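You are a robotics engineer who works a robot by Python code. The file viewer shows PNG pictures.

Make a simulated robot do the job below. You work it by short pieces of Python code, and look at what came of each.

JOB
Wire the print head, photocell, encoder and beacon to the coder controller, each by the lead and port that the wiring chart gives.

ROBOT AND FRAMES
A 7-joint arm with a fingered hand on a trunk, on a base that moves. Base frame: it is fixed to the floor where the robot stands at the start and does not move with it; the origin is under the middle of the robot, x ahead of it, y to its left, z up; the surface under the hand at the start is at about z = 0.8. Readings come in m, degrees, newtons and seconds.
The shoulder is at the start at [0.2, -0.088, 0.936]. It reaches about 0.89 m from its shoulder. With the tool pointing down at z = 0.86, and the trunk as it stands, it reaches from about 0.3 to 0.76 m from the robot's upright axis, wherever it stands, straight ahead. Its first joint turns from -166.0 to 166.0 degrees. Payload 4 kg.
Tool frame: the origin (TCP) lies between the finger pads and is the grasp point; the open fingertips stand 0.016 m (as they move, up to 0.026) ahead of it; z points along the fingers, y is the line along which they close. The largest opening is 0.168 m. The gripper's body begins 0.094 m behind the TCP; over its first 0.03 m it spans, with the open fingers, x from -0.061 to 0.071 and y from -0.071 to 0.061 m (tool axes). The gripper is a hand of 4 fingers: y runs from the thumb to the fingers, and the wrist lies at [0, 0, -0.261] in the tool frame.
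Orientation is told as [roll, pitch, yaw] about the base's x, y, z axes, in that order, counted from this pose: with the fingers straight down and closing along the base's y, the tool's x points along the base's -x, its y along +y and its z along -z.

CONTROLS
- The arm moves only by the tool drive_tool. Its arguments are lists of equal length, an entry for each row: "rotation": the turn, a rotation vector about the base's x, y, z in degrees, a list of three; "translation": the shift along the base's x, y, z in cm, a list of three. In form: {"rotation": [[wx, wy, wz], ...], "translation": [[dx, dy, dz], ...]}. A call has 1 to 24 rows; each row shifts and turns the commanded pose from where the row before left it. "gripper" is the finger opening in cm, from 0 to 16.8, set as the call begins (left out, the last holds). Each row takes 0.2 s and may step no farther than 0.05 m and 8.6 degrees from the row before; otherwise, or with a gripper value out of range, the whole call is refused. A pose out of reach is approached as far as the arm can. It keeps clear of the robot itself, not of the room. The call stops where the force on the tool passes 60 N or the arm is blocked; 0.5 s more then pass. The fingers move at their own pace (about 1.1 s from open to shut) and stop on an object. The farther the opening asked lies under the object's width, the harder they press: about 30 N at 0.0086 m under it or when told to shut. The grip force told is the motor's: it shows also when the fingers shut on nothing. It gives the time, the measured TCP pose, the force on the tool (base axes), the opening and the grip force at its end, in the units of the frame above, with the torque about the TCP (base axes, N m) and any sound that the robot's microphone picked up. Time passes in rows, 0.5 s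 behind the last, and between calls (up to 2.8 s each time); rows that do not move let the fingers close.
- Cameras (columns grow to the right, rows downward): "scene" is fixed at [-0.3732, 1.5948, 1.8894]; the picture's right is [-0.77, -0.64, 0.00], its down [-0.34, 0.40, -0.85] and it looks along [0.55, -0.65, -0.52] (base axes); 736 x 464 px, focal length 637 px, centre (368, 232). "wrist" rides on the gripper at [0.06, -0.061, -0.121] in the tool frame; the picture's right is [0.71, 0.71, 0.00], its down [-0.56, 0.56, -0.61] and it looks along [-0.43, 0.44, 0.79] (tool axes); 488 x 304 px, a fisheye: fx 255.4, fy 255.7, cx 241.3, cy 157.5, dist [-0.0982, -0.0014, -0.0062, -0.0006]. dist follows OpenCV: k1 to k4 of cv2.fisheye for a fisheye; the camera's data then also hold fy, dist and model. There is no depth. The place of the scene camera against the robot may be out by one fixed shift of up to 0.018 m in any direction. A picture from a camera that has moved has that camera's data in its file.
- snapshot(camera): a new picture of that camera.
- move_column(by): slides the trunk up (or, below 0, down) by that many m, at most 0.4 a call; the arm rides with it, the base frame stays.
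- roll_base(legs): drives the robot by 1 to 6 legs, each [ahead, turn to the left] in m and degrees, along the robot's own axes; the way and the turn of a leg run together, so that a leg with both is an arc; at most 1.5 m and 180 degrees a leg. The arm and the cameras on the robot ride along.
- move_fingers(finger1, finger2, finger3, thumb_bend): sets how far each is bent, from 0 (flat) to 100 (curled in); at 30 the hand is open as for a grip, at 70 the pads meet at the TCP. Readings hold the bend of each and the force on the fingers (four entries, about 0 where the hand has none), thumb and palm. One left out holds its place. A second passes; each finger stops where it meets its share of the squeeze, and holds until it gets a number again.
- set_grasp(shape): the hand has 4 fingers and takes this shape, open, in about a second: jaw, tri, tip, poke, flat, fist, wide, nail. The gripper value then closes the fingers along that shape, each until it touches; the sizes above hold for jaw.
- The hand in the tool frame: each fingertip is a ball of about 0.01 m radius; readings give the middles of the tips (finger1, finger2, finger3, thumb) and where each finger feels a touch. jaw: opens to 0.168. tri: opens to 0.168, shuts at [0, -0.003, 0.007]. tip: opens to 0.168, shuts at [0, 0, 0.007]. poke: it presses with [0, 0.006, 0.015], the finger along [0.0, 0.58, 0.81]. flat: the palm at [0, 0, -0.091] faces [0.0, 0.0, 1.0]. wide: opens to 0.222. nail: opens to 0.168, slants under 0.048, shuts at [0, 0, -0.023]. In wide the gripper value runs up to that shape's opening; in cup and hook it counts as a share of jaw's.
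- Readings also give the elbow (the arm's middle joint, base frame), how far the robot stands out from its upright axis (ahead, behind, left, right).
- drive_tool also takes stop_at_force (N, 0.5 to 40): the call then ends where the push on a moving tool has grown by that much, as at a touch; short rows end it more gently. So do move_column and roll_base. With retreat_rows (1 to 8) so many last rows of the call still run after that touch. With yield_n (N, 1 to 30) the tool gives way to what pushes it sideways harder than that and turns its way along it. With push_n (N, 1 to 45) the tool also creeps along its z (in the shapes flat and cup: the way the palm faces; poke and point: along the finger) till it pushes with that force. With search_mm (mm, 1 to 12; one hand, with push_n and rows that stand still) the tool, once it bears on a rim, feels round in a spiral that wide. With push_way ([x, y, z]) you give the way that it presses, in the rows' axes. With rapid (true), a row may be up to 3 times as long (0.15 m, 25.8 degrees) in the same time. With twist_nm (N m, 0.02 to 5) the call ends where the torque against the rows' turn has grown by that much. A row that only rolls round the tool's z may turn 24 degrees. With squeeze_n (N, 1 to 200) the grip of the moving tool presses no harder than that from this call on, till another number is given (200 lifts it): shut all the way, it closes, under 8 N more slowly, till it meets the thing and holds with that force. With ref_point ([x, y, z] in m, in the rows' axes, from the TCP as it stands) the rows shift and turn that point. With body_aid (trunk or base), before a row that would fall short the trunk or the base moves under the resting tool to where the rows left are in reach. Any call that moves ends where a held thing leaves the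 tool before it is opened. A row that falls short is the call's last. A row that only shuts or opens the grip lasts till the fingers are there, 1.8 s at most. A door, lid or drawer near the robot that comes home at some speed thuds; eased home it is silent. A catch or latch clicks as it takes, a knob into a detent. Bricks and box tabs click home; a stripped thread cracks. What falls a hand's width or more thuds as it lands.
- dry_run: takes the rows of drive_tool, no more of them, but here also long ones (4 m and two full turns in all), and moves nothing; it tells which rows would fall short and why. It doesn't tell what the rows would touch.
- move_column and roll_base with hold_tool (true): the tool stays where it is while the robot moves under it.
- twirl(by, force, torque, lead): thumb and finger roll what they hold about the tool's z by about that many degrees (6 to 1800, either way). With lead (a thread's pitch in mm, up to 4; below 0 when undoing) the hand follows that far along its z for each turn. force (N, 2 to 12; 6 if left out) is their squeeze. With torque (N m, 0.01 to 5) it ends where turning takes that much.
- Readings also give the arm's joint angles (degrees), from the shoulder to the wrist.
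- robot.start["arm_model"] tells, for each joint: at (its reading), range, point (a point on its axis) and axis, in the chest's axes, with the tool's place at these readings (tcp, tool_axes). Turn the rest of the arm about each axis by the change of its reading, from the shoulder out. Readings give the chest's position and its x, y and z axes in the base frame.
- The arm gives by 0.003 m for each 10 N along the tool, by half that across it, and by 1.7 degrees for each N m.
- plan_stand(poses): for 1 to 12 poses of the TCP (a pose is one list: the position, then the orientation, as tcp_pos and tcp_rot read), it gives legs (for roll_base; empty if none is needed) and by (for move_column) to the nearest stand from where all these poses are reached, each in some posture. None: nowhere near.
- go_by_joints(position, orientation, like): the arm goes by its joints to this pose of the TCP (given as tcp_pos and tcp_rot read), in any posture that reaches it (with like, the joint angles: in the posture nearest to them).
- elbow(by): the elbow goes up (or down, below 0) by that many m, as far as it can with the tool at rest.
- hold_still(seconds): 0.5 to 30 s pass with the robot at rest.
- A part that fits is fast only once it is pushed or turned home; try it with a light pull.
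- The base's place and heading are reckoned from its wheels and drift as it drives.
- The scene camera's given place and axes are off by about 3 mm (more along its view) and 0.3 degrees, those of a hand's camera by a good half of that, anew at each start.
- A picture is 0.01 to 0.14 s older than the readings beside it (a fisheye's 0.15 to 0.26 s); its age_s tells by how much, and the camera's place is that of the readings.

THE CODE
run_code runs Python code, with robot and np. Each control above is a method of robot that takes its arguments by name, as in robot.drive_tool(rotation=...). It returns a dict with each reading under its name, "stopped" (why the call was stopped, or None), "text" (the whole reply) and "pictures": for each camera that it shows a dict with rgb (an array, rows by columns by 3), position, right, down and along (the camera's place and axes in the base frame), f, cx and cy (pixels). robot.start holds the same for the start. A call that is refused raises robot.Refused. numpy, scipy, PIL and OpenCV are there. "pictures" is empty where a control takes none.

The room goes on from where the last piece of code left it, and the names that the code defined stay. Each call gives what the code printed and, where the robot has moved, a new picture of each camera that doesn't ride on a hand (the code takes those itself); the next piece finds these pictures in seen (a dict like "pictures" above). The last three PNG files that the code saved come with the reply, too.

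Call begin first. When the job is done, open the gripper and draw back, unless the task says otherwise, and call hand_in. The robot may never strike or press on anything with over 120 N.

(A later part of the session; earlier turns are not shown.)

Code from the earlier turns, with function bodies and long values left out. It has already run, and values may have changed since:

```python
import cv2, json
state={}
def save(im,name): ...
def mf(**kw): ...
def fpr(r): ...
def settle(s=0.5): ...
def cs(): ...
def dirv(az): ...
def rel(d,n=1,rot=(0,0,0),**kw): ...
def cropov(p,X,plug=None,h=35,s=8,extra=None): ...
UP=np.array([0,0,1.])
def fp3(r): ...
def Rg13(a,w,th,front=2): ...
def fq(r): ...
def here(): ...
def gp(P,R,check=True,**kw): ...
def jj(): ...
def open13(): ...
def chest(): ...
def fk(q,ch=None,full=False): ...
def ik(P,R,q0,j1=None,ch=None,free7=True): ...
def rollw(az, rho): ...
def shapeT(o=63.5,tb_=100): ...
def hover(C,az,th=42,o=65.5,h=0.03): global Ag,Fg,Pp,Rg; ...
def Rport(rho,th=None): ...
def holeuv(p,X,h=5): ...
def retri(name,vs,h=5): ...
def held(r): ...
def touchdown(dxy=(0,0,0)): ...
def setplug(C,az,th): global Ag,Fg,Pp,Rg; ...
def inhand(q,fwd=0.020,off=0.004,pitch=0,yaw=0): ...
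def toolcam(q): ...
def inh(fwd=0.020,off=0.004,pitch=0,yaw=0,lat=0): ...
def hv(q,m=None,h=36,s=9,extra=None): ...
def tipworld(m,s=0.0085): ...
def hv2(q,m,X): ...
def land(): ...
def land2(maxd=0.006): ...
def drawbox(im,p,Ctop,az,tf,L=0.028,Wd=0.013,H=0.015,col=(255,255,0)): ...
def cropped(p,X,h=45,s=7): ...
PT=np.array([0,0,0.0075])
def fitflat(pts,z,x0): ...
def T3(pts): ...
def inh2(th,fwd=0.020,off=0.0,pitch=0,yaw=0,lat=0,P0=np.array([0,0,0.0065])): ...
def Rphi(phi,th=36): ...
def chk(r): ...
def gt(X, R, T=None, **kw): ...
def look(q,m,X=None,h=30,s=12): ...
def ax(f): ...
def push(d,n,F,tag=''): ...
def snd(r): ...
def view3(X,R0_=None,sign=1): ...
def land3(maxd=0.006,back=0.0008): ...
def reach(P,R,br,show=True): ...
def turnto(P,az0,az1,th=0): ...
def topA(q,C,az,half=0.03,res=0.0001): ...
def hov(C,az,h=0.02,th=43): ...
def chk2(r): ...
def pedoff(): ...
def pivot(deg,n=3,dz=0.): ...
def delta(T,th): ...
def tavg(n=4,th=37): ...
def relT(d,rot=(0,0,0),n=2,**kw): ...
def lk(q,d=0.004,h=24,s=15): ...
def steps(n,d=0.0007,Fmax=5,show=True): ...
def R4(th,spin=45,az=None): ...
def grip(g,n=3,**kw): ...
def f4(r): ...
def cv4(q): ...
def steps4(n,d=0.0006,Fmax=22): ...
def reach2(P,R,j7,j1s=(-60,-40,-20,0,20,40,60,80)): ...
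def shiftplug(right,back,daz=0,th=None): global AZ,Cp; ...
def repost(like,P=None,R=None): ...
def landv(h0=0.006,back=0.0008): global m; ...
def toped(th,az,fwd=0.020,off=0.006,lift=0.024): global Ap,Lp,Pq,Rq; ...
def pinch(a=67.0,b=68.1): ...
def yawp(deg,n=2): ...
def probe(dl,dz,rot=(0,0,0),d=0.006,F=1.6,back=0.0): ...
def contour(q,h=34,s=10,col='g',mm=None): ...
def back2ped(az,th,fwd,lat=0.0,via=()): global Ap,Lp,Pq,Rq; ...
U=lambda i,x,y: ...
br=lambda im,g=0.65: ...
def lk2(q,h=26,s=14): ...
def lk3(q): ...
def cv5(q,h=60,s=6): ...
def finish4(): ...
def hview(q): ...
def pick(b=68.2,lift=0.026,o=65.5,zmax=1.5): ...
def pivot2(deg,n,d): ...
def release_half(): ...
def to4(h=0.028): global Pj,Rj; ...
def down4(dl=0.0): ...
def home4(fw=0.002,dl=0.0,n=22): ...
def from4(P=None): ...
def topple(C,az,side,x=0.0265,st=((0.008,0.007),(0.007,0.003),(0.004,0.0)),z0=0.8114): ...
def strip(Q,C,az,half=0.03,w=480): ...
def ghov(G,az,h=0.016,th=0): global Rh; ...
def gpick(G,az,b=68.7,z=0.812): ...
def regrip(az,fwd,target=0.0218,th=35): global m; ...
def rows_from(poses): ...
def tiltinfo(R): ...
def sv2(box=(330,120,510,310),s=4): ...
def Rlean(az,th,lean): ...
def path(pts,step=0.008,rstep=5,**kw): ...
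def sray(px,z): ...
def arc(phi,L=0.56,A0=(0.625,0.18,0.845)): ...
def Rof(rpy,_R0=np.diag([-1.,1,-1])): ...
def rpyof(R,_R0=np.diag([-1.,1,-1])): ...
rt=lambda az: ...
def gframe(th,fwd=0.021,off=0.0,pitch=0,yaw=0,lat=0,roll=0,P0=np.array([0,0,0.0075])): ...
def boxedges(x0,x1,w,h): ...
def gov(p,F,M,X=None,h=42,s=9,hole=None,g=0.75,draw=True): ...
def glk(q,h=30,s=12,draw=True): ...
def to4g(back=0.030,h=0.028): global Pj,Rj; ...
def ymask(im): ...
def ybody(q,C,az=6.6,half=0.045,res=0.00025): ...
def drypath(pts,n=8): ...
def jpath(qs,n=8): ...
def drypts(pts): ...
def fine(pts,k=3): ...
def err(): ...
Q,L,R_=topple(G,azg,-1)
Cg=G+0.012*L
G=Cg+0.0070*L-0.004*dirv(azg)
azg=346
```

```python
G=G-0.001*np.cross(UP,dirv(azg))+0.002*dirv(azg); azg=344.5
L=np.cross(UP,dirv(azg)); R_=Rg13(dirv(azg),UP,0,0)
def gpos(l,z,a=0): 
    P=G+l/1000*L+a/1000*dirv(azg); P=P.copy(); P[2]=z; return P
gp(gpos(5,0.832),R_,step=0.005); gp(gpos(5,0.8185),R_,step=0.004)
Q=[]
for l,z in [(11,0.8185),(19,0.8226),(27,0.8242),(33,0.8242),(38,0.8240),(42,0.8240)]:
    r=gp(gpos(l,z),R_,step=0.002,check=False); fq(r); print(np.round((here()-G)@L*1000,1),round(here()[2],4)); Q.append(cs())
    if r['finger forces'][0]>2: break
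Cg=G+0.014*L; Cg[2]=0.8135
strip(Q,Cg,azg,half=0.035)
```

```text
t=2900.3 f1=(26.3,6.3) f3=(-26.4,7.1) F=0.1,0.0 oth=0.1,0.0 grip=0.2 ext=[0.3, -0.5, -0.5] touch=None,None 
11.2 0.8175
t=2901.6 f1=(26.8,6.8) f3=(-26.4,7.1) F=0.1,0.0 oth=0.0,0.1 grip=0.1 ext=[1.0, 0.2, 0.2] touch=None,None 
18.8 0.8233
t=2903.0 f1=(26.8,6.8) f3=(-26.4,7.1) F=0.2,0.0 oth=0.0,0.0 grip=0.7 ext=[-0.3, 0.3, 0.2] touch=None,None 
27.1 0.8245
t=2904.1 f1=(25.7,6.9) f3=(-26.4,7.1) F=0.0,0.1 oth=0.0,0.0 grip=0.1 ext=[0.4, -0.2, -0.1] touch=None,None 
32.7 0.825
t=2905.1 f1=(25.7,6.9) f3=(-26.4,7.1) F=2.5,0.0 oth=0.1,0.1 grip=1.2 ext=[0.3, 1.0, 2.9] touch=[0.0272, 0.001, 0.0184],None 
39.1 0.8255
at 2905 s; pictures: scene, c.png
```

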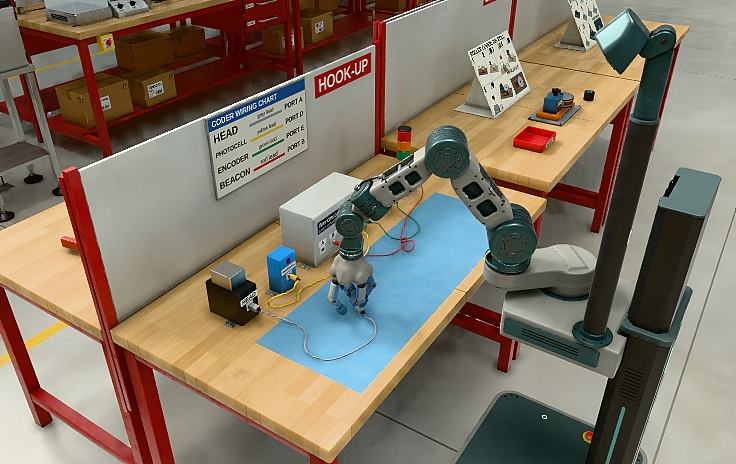

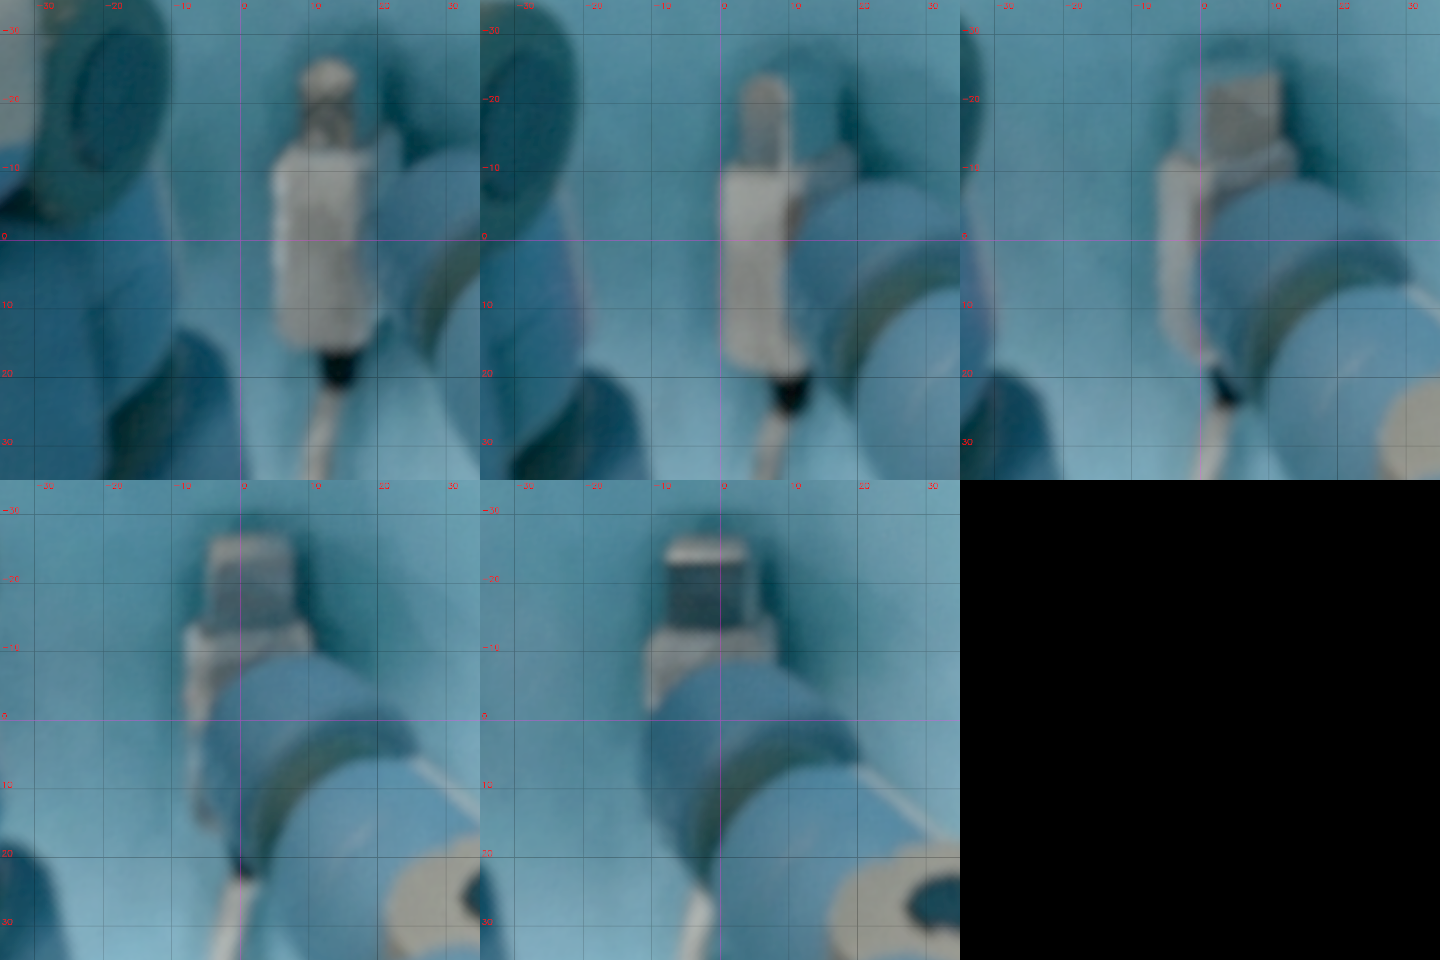

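```python
r=rel([0,0,0.0006]); fq(r); r=settle(4); fq(r); Q=[cs()]
for dz in (0.001,0.0012,0.0012):
    r=rel([0,0,dz]); r=settle(0.8); fq(r); print(round(here()[2],4)); Q.append(cs())
strip(Q,Cg,azg,half=0.035)
```

```text
t=2906.2 f1=(25.7,6.9) f3=(-26.4,7.1) F=1.8,0.0 oth=0.0,0.1 grip=1.0 ext=[0.3, -0.4, 1.5] touch=[0.0265, -0.0001, 0.0179],None 
t=2910.2 f1=(20.0,5.8) f3=(-26.4,7.1) F=0.1,0.0 oth=0.1,0.1 grip=0.1 ext=[0.3, -0.9, 0.1] touch=None,None 
t=2912.2 f1=(24.7,7.5) f3=(-26.4,7.1) F=0.5,0.0 oth=0.1,0.0 grip=0.5 ext=[0.4, 0.9, 0.2] touch=[0.0264, 0.0036, 0.0182],None 
0.8258
t=2914.2 f1=(25.3,7.0) f3=(-26.4,7.1) F=0.0,0.1 oth=0.0,0.0 grip=0.2 ext=[-0.2, 0.5, -0.4] touch=None,None 
0.8261
t=2915.6 f1=(25.3,7.0) f3=(-26.4,7.1) F=0.1,0.1 oth=0.0,0.0 grip=0.3 ext=[0.2, -0.6, 0.5] touch=None,None 
0.828
at 2916 s; pictures: scene, c.png
```

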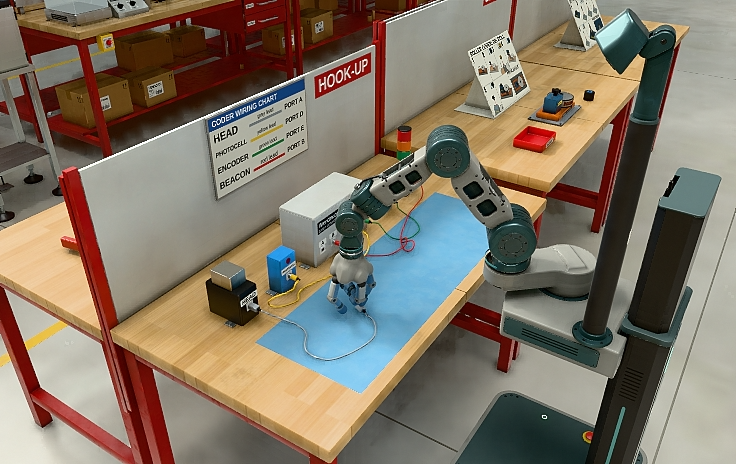

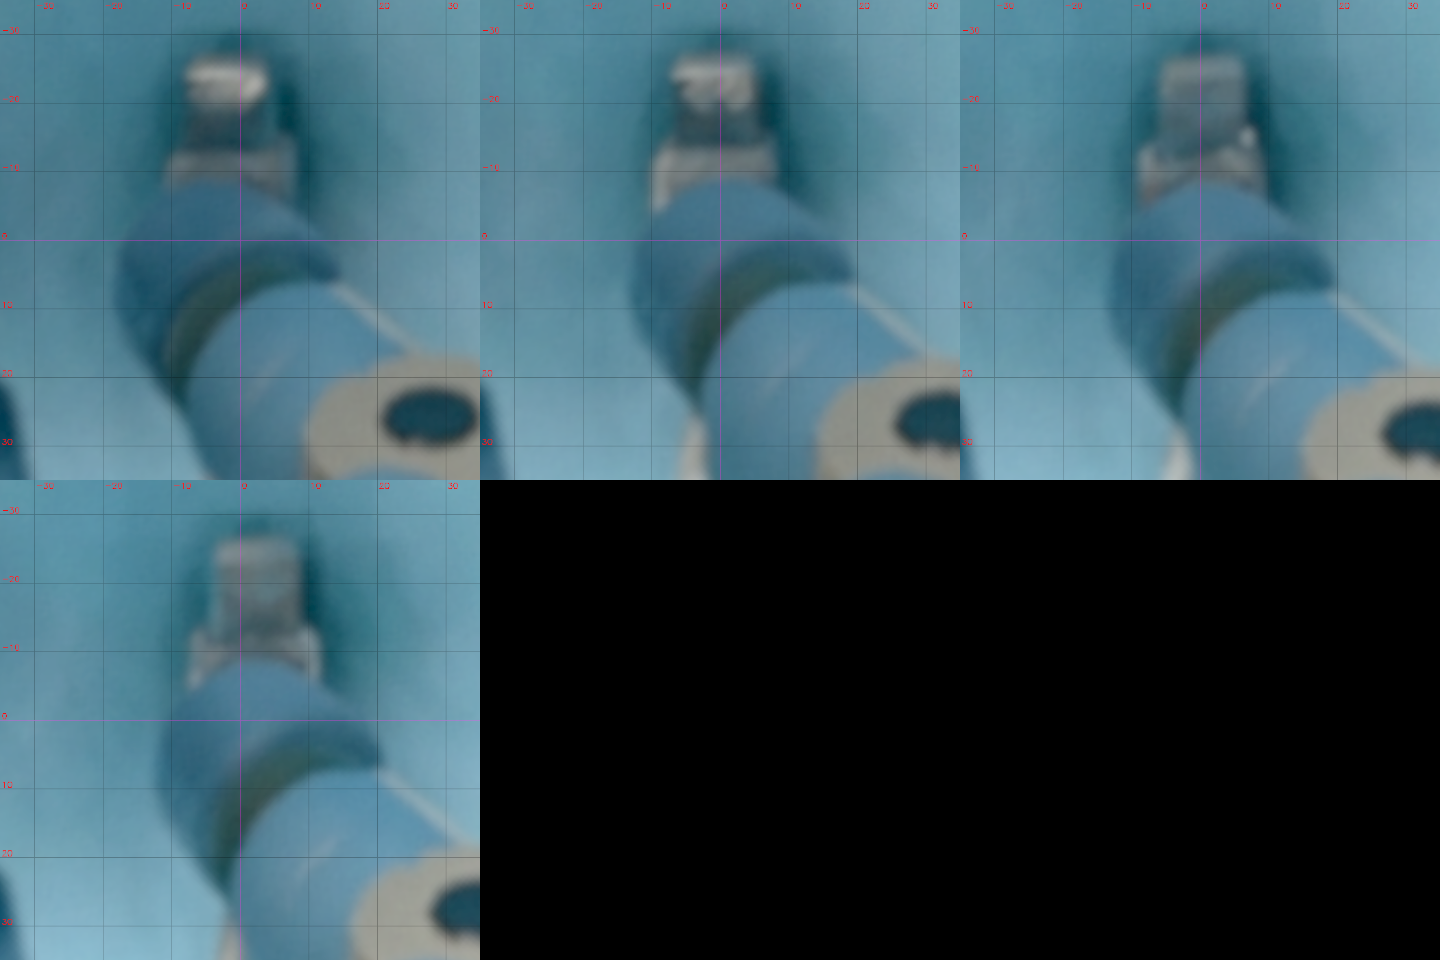

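```python
r=rel([0,0,-0.003]+0.002*L,n=6,stop_at_force=1.5); fq(r); Q=[cs()]
r=settle(30); fq(r); r=settle(30); fq(r); Q.append(cs())
for dz in (0.002,0.002,0.003,0.006):
    r=rel([0,0,dz],n=2); r=settle(0.8); fq(r); print(round(here()[2],4)); Q.append(cs())
strip(Q,Cg,azg,half=0.035)
```

```text
t=2917.0 f1=(25.3,7.0) f3=(-26.4,7.1) F=0.2,0.1 oth=0.0,0.0 grip=0.0 ext=[0.3, -0.7, -0.5] touch=None,None 
t=2947.1 f1=(26.4,6.1) f3=(-26.4,7.1) F=0.2,0.1 oth=0.0,0.0 grip=0.2 ext=[0.4, 0.4, 0.1] touch=None,None 
t=2977.1 f1=(26.4,6.1) f3=(-26.4,7.1) F=0.1,0.0 oth=0.1,0.1 grip=0.3 ext=[-0.4, 0.2, 0.0] touch=None,None 
t=2978.7 f1=(26.4,6.1) f3=(-26.4,7.1) F=0.1,0.0 oth=0.0,0.0 grip=0.1 ext=[0.9, 1.0, -0.1] touch=None,None 
0.826
t=2980.2 f1=(26.4,6.1) f3=(-26.4,7.1) F=0.1,0.1 oth=0.1,0.0 grip=0.1 ext=[-0.7, 0.3, -0.5] touch=None,None 
0.8281
t=2981.5 f1=(26.4,6.1) f3=(-26.4,7.1) F=0.1,0.0 oth=0.1,0.0 grip=0.1 ext=[-0.7, -0.5, 0.6] touch=None,None 
0.8305
t=2983.1 f1=(26.4,6.1) f3=(-26.4,7.1) F=0.1,0.0 oth=0.1,0.1 grip=0.1 ext=[-0.2, -0.5, -0.3] touch=None,None 
0.8365
at 2983 s; pictures: scene, c.png
```

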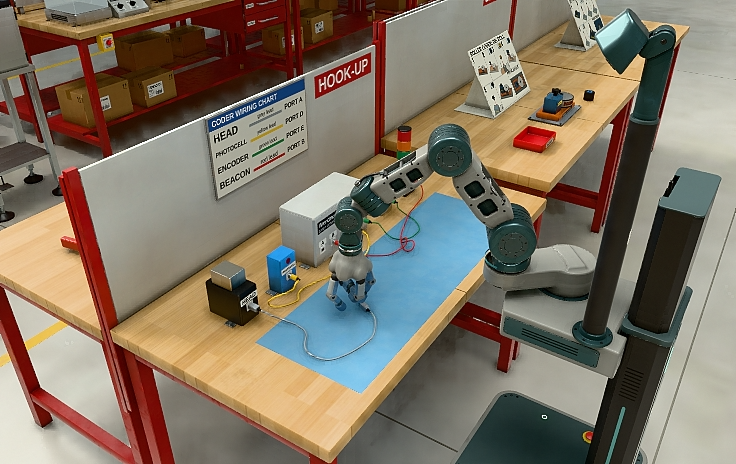

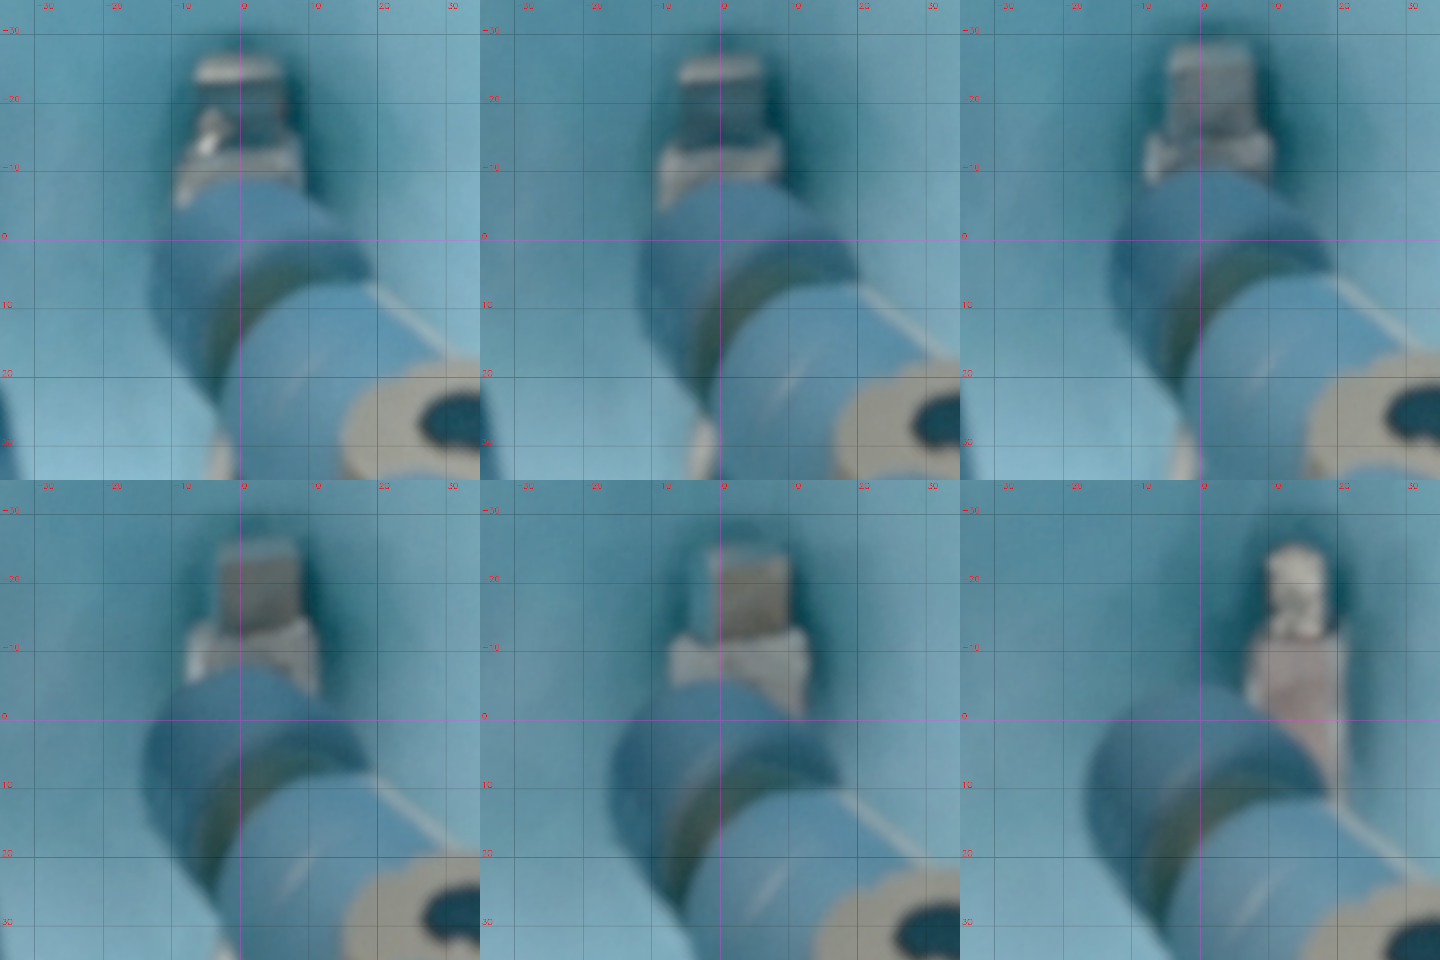

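```python
rel([0,0,0.05],n=3)
r=mf(finger1=53,finger3=53); r=mf(thumb_bend=55); r=settle(1); r=mf(thumb_bend=63); r=settle(1); fpr(r)
G=Cg-0.0155*L; G[2]=0.8165
Rs=Rg13(dirv(azg),UP,35,0); Ag=dirv(azg)
P=G-0.008*Ag; P[2]=0.835
print(drypts([(P+[0,0,0.03],Rs),(P,Rs),(P+0.02*L-[0,0,0.025],Rs)]))
gp(P+[0,0,0.03],Rs); gp(P,Rs,step=0.008); r=settle(); jj(); q=cs()
save(br(np.hstack([topA(q,G,azg,0.035),cv2.resize(sv2((310,240,410,340),7),(700,700))])),'c.png')
tips=np.array(r['fingertips']); print(np.round([(state['p']+state['R']@t-G)@np.array([Ag,L,UP]).T*1000 for t in tips],1))
```

```text
[53.0, 100.0, 53.0, 62.0] [0.0, 0.0, 0.0, 0.0, 0.1, 0.0] [[0.0449, 0.0003, 0.0059], [-0.0001, -0.0232, -0.0528], [-0.0452, 0.0001, 0.0071], [0.0002, -0.025, 0.006]] 0.0355 0.0
every row is in reach
J [-57.6, 6.6, 24.0, 135.2, 33.7, 7.9, -115.4] elbow [0.2314, 0.5197, 1.2959] pinchB [0.5476 0.5097 0.8358]
[[-10.8 -45.   20.4]
 [-25.4  -1.   82.9]
 [-10.3  45.1  19.5]
 [  9.6  -0.2  34.7]]
at 2992 s; pictures: scene, c.png
```

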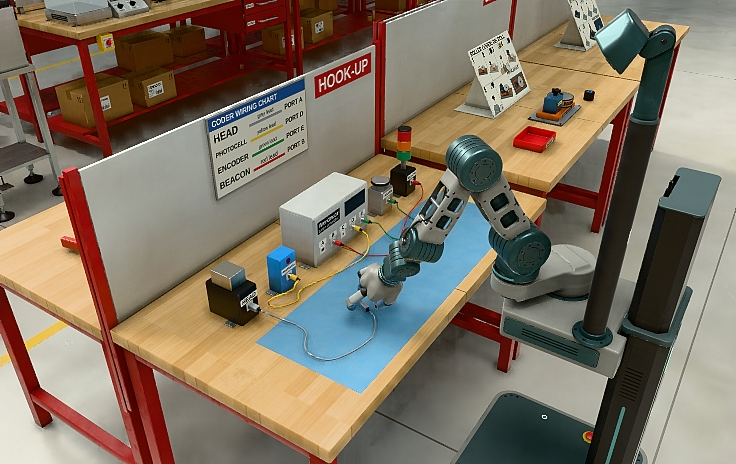

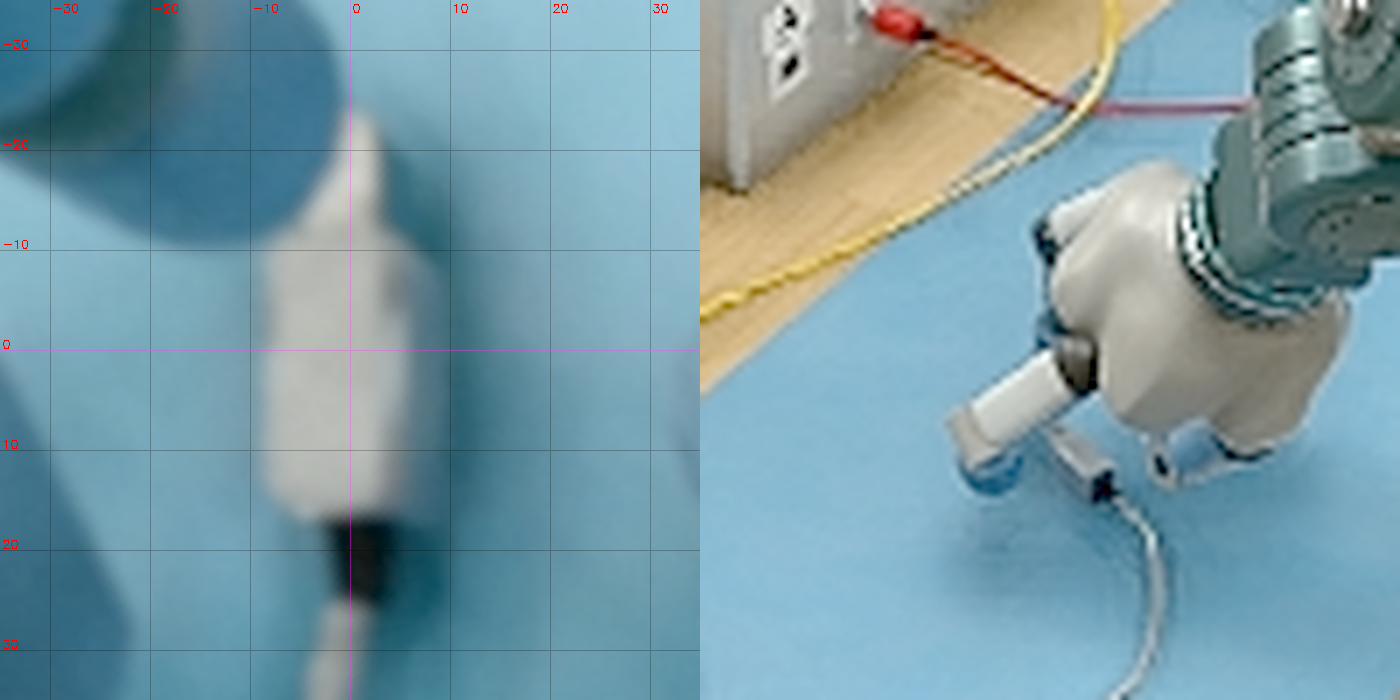

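```python
G=G+0.002*L-0.0027*Ag; azg=344; Ag=dirv(azg); L=np.cross(UP,Ag)
r=mf(thumb_bend=65.8); r=settle(1); fpr(r)
Rs=Rg13(Ag,UP,43,0)
def gp2(l,z,a=-8): 
    P=G+l/1000*L+a/1000*Ag; P=P.copy(); P[2]=z; return P
def ft(r):
    t=r.get('touch') or [None]*4
    print('t',r['t'],'F',r['finger forces'],'ext',r.get('mean force') or r['force'],'pos',np.round((here()-G)@np.array([Ag,L]).T*1000,1),round(here()[2],4),'tips',np.round(np.array(r['fingertips'])[[0,2,3]]*1000,1).tolist(),'touch',t,r['stopped'] or '')
gp(gp2(0,0.830),Rs,step=0.008); r=gp(gp2(0,0.820),Rs,step=0.004,stop_at_force=2); ft(r); jj(); Q=[cs()]
for i in range(12):
    r=rel([0,0,-0.0007]); ft(r)
    if r['finger forces'][4]>0.4 or r['force'][2]>2: break
r=settle(); ft(r); Q.append(cs())
save(br(np.hstack([topA(x,G,azg,0.035) for x in Q])),'c.png')
```

```text
[53.0, 100.0, 53.0, 65.0] [0.1, 0.0, 0.1, 0.0, 0.1, 0.0] [[0.0449, 0.0003, 0.0059], [0.0008, -0.0238, -0.0535], [-0.0452, 0.0001, 0.0071], [-0.0003, -0.0194, 0.0059]] 0.0339 0.1
t 2996.5 F [0.0, 0.0, 0.0, 0.0, 0.1, 0.0] ext [-0.1, -0.8, -0.4] pos [-7.4  0.2] 0.818 tips [[44.9, 0.3, 5.9], [-45.2, 0.1, 7.1], [-0.3, -19.4, 5.9]] touch [None, None, None, None] 
J [-62.2, 5.7, 34.1, 134.4, 42.2, 1.4, -105.5] elbow [0.2257, 0.5686, 1.272] pinchB [0.5482 0.512  0.818 ]
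t 2996.9 F [0.1, 0.1, 0.1, 0.0, 0.1, 0.0] ext [0.2, -1.0, 0.9] pos [-6.2  0.6] 0.8179 tips [[44.9, 0.3, 5.9], [-45.2, 0.1, 7.1], [-0.3, -19.4, 5.9]] touch [None, None, None, None] 
t 2997.2 F [0.0, 0.1, 0.0, 0.1, 0.1, 0.0] ext [-0.5, 0.4, 0.2] pos [-6.2  0.6] 0.8179 tips [[44.9, 0.3, 5.9], [-45.2, 0.1, 7.1], [-0.3, -19.4, 5.9]] touch [None, None, None, None] 
t 2997.6 F [0.1, 0.0, 0.0, 0.0, 0.0, 0.0] ext [0.0, 0.1, -0.9] pos [-8.2  1. ] 0.8175 tips [[44.9, 0.3, 5.9], [-45.2, 0.1, 7.1], [-0.3, -19.4, 5.9]] touch [None, None, None, None] 
t 2997.9 F [0.1, 0.0, 0.0, 0.0, 0.0, 0.0] ext [0.3, 0.2, -0.1] pos [-8.2  1.1] 0.8176 tips [[44.9, 0.3, 5.9], [-45.2, 0.1, 7.1], [-0.3, -19.4, 5.9]] touch [None, None, None, None] 
t 2998.3 F [0.1, 0.0, 0.0, 0.0, 0.0, 0.0] ext [-0.4, 0.6, -0.8] pos [-8.7  0.8] 0.8149 tips [[44.9, 0.3, 5.9], [-45.2, 0.1, 7.1], [-0.3, -19.4, 5.9]] touch [None, None, None, None] 
t 2998.9 F [0.0, 0.0, 0.0, 0.0, 0.0, 0.1] ext [-0.7, 0.8, -0.2] pos [-7.2 -0.4] 0.8151 tips [[44.9, 0.3, 5.9], [-45.2, 0.1, 7.1], [-0.3, -19.4, 5.9]] touch [None, None, None, None] 
t 2999.1 F [0.0, 0.1, 0.0, 0.0, 0.0, 0.0] ext [0.0, -0.1, 0.4] pos [-7.2 -0.3] 0.8152 tips [[44.9, 0.3, 5.9], [-45.2, 0.1, 7.1], [-0.3, -19.4, 5.9]] touch [None, None, None, None] 
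t 2999.4 F [0.0, 0.1, 0.0, 0.0, 0.0, 0.1] ext [-1.0, -0.4, -0.3] pos [-7.2 -0.3] 0.8151 tips [[44.9, 0.3, 5.9], [-45.2, 0.1, 7.1], [-0.3, -19.4, 5.9]] touch [None, None, None, None] 
t 3000.0 F [0.0, 0.0, 0.0, 0.0, 0.1, 0.0] ext [0.4, 0.1, 0.2] pos [-7.5 -1.1] 0.8138 tips [[44.9, 0.3, 5.9], [-45.2, 0.1, 7.1], [-0.3, -19.4, 5.9]] touch [None, None, None, None] 
t 3000.5 F [0.0, 0.1, 0.0, 0.0, 0.1, 0.0] ext [0.1, 0.1, -0.3] pos [-8.   1.1] 0.8105 tips [[44.9, 0.3, 5.9], [-45.2, 0.1, 7.1], [-0.3, -19.4, 5.9]] touch [None, None, None, None] 
t 3000.8 F [0.0, 0.0, 0.0, 0.1, 0.1, 0.0] ext [0.5, -0.6, -0.2] pos [-8.   1.1] 0.8106 tips [[44.9, 0.3, 5.9], [-45.2, 0.1, 7.1], [-0.3, -19.4, 5.9]] touch [None, None, None, None] 
t 3001.2 F [0.1, 0.0, 0.1, 0.0, 1.0, 0.0] ext [-0.2, -0.4, 0.3] pos [-7.1  0.4] 0.8112 tips [[44.9, 0.3, 5.9], [-45.2, 0.1, 7.1], [-0.3, -19.4, 5.9]] touch [None, None, None, [-0.0006, -0.0144, 0.0124]] 
t 3001.7 F [0.1, 0.0, 0.0, 0.0, 1.6, 0.1] ext [-0.37, 0.13, 1.15] pos [-7.6  0.4] 0.8114 tips [[44.9, 0.3, 5.9], [-45.2, 0.1, 7.1], [-0.1, -19.7, 7.3]] touch [None, None, None, [0.0002, -0.0149, 0.0133]]
at 3002 s; pictures: scene, c.png
```

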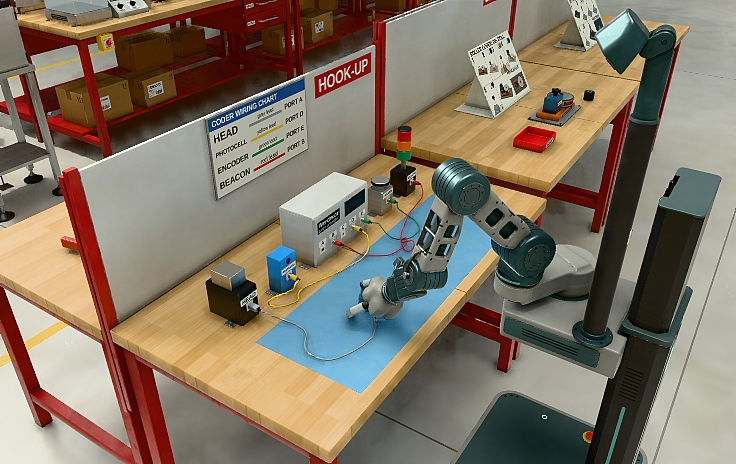

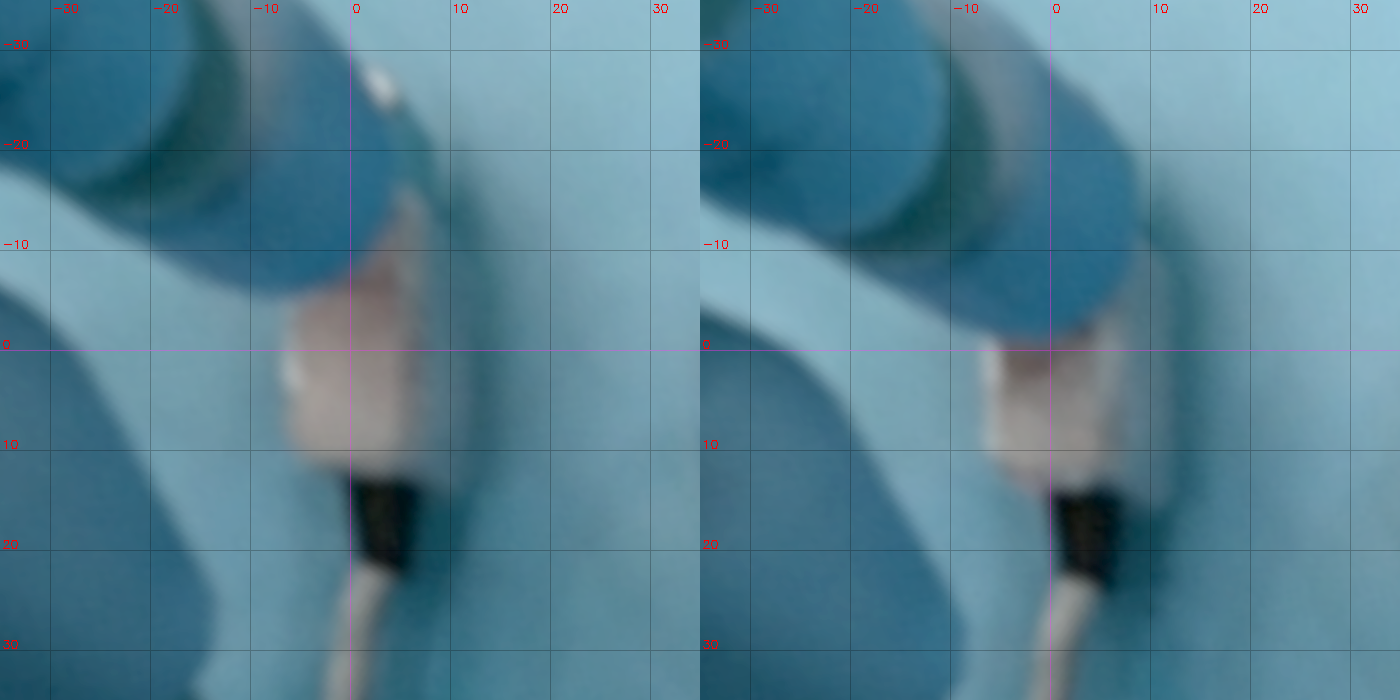

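```python
rel([0,0,0.010],n=3)
gp(gp2(-22,0.822),Rs,step=0.006)
r=mf(thumb_bend=67.7); r=settle(1); ft(r)
r=gp(gp2(-22,0.8112),Rs,step=0.003,stop_at_force=2.5); ft(r)
Q=[]
for l,z in [(-13,0.8112),(-6,0.8115),(1,0.812),(7,0.812),(12,0.812),(16,0.8118)]:
    r=gp(gp2(l,z),Rs,step=0.002,check=False); ft(r); Q.append(cs())
    if max(r['finger forces'])>2: break
Cg=G+0.014*L; Cg[2]=0.8135
strip(Q,Cg,azg,half=0.035)
```

```text
t 3006.0 F [0.0, 0.1, 0.0, 0.0, 0.0, 0.0] ext [0.22, -0.02, 0.22] pos [ -8.3 -21.8] 0.8224 tips [[44.9, 0.3, 5.9], [-45.2, 0.1, 7.1], [-0.4, -16.4, 6.5]] touch [None, None, None, None] 
t 3007.4 F [0.3, 0.0, 0.4, 0.0, 0.1, 0.1] ext [0.3, 0.2, 1.0] pos [ -6.1 -22.4] 0.8112 tips [[44.9, 0.3, 5.9], [-45.2, 0.1, 7.1], [-0.4, -16.4, 6.5]] touch [[0.0471, 0.0065, 0.0172], None, None, None] 
t 3008.9 F [3.1, 0.1, 1.0, 0.0, 0.1, 0.0] ext [-1.9, 0.3, 5.0] pos [ -9.7 -13.4] 0.8127 tips [[46.6, -0.1, 8.0], [-46.2, 0.4, 6.8], [-0.4, -16.4, 6.5]] touch [[0.0489, 0.0067, 0.0178], None, [-0.0483, 0.005, 0.0176], None]
at 3009 s; pictures: scene, c.png
```

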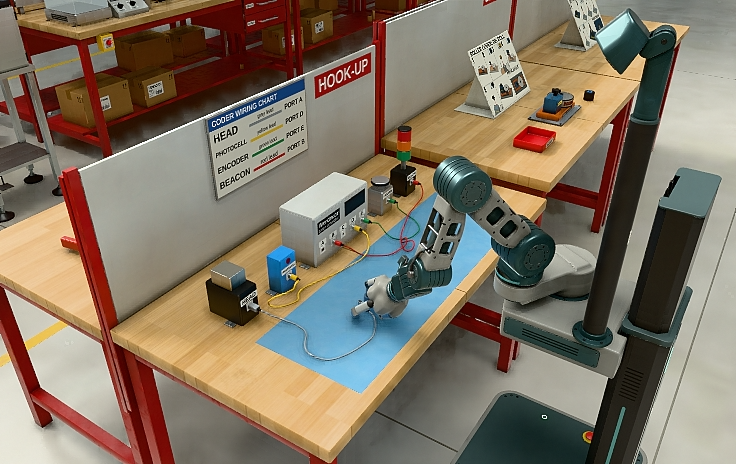

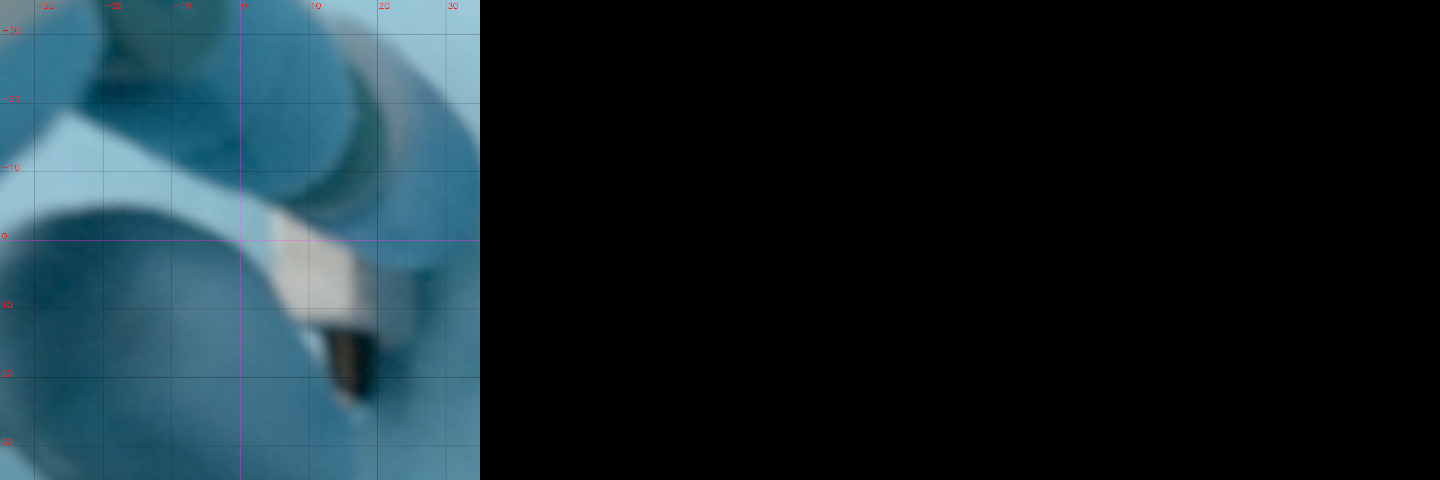

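```python
rel([0,0,0.004],n=2); rel([0,0,0.05],n=4)
Rv=Rg13(Ag,UP,0,0)
gp(gp2(0,0.88),Rv); 
ims=[]
for b in (72,76,80,84,88,92,100,92,88,84,80):
    r=mf(thumb_bend=b); r=settle(0.6); print(b,r['finger bends'] if 'finger bends' in r else '',np.round(np.array(r['fingertips'])[[1,3]]*1000,1).tolist(),r['finger forces'])
    if len(ims)<7:
        q=cs(); ims.append(np.vstack([cv2.resize(br(cropov(toolcam(q),np.array([0,0,0.0]),None,h=90,s=2,extra=[PT])),(360,360)),sv2((330,245,390,305),6)]))
save(np.hstack(ims[1:5]),'a.png'); save(np.hstack(ims[3:7]),'b.png')
```

```text
72  [[0.8, -23.8, -53.5], [0.2, -5.9, 5.5]] [0.0, 0.0, 0.0, 0.1, 0.0, 0.0]
76  [[0.1, -22.4, -52.8], [0.2, -0.1, 1.1]] [0.0, 0.1, 0.0, 0.0, 0.0, 0.0]
80  [[0.1, -22.4, -52.8], [0.2, 3.5, -1.4]] [0.0, 0.1, 0.0, 0.0, 0.1, 0.0]
84  [[0.0, -22.0, -53.2], [0.2, 7.6, -6.0]] [0.1, 0.0, 0.0, 0.0, 0.0, 0.0]
88  [[0.2, -20.7, -52.5], [0.2, 12.0, -10.5]] [0.0, 0.0, 0.0, 0.1, 0.1, 0.0]
92  [[0.7, -20.7, -52.8], [0.5, 15.0, -13.4]] [0.1, 0.0, 0.0, 0.0, 0.1, 0.1]
100  [[0.0, -18.7, -53.6], [-0.1, 21.0, -22.3]] [0.1, 0.0, 0.0, 0.1, 0.1, 0.1]
92  [[0.4, -20.4, -53.1], [-0.2, 16.5, -14.8]] [0.0, 0.1, 0.0, 0.0, 0.0, 0.0]
88  [[-0.2, -21.4, -53.4], [0.2, 12.6, -9.7]] [0.1, 0.0, 0.0, 0.0, 0.0, 0.0]
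84  [[0.1, -23.4, -52.1], [0.1, 8.9, -7.0]] [0.0, 0.0, 0.0, 0.0, 0.0, 0.0]
80  [[0.6, -23.3, -52.7], [-0.5, 4.6, -1.9]] [0.1, 0.0, 0.0, 0.1, 0.0, 0.0]
at 3030 s; pictures: scene, a.png, b.png
```

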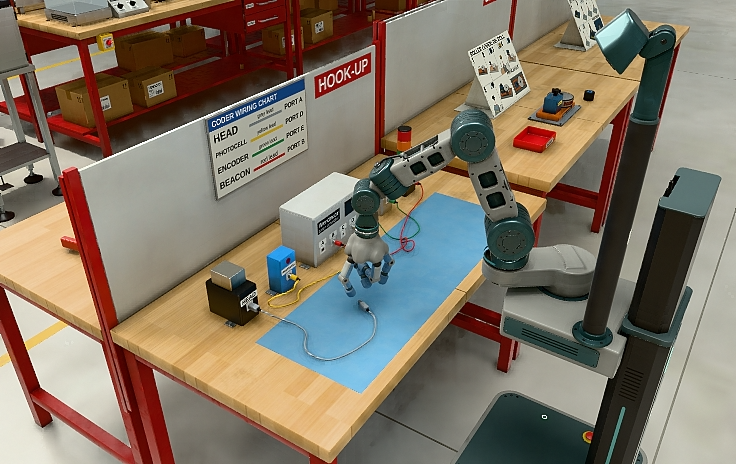

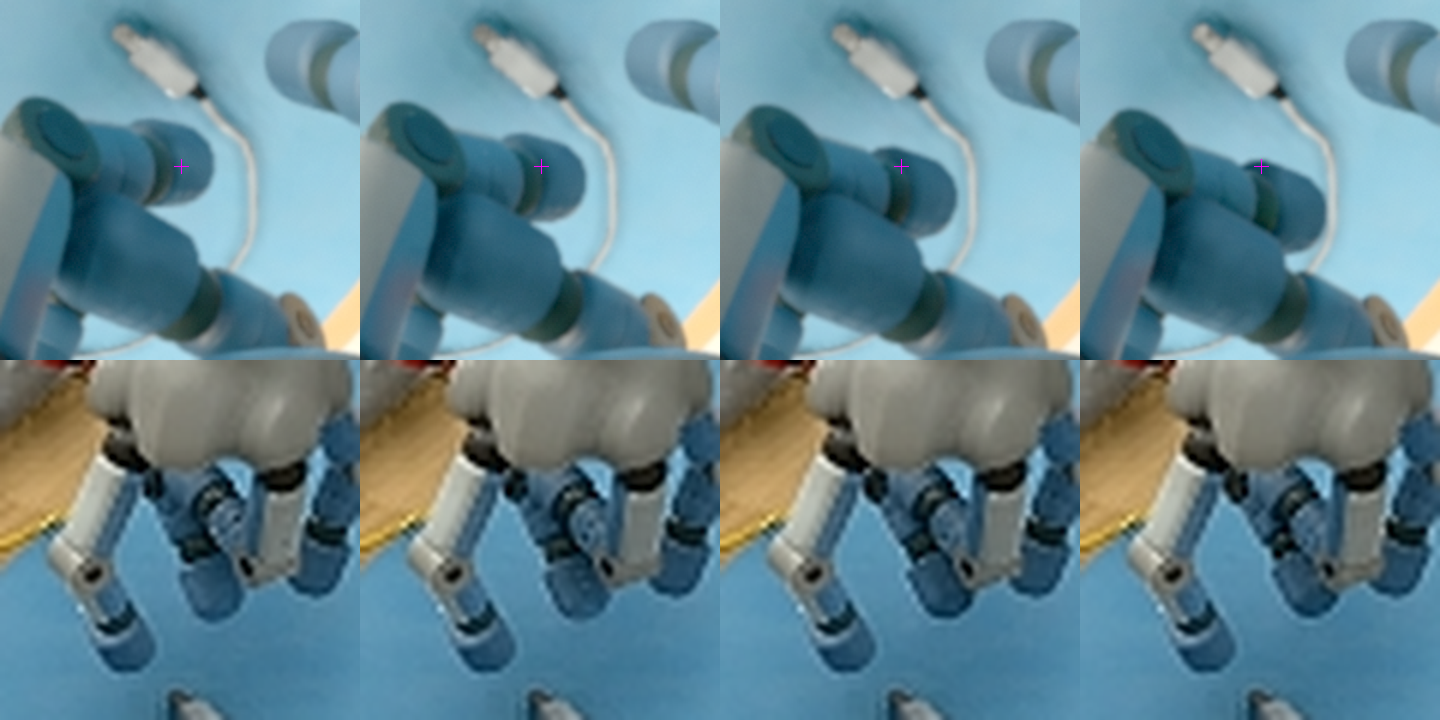

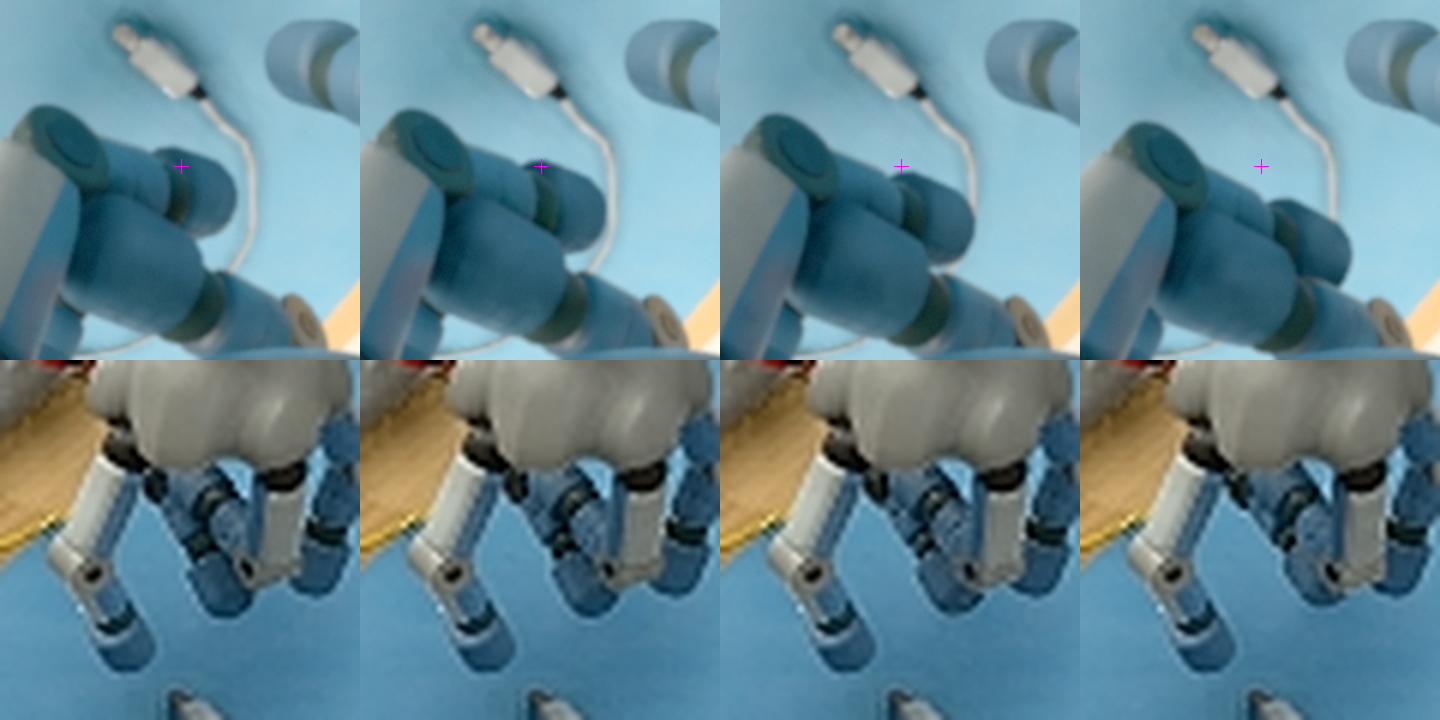

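```python
mf(thumb_bend=45); settle(0.7); mf(finger2=45); settle(1.2)
mf(thumb_bend=100); settle(2)
ims=[]
for b in (76,80,84,88,100,84):
    r=mf(finger2=b); r=settle(0.8); print(b,np.round(np.array(r['fingertips'])[[1,3]]*1000,1).tolist(),r['finger forces'])
    q=cs(); ims.append(np.vstack([cv2.resize(br(cropov(toolcam(q),np.array([0,-0.01,0.007]),None,h=90,s=2,extra=[PT,gframe(35,fwd=0.034)[0]])),(360,360)),sv2((330,245,390,305),6)]))
save(np.hstack([ims[1],ims[2],ims[3],ims[4]]),'a.png')
```

```text
76 [[-0.8, 25.5, 8.5], [-0.5, 27.5, -28.7]] [0.0, 0.0, 0.1, 0.0, 0.1, 0.0]
80 [[-0.3, 24.9, 7.7], [-0.5, 27.5, -28.7]] [0.0, 0.0, 0.0, 0.0, 0.0, 0.0]
84 [[-0.3, 24.9, 7.7], [-0.5, 27.5, -28.7]] [0.1, 0.1, 0.1, 0.0, 0.1, 0.0]
88 [[-0.3, 24.9, 7.7], [-0.5, 27.5, -28.7]] [0.0, 0.1, 0.0, 0.1, 0.0, 0.0]
100 [[-0.3, 24.9, 7.7], [-0.5, 27.5, -28.7]] [0.1, 0.0, 0.0, 0.0, 0.1, 0.0]
84 [[-0.3, 24.9, 7.7], [-0.5, 27.5, -28.7]] [0.0, 0.0, 0.0, 0.0, 0.0, 0.0]
at 3048 s; pictures: scene, a.png
```

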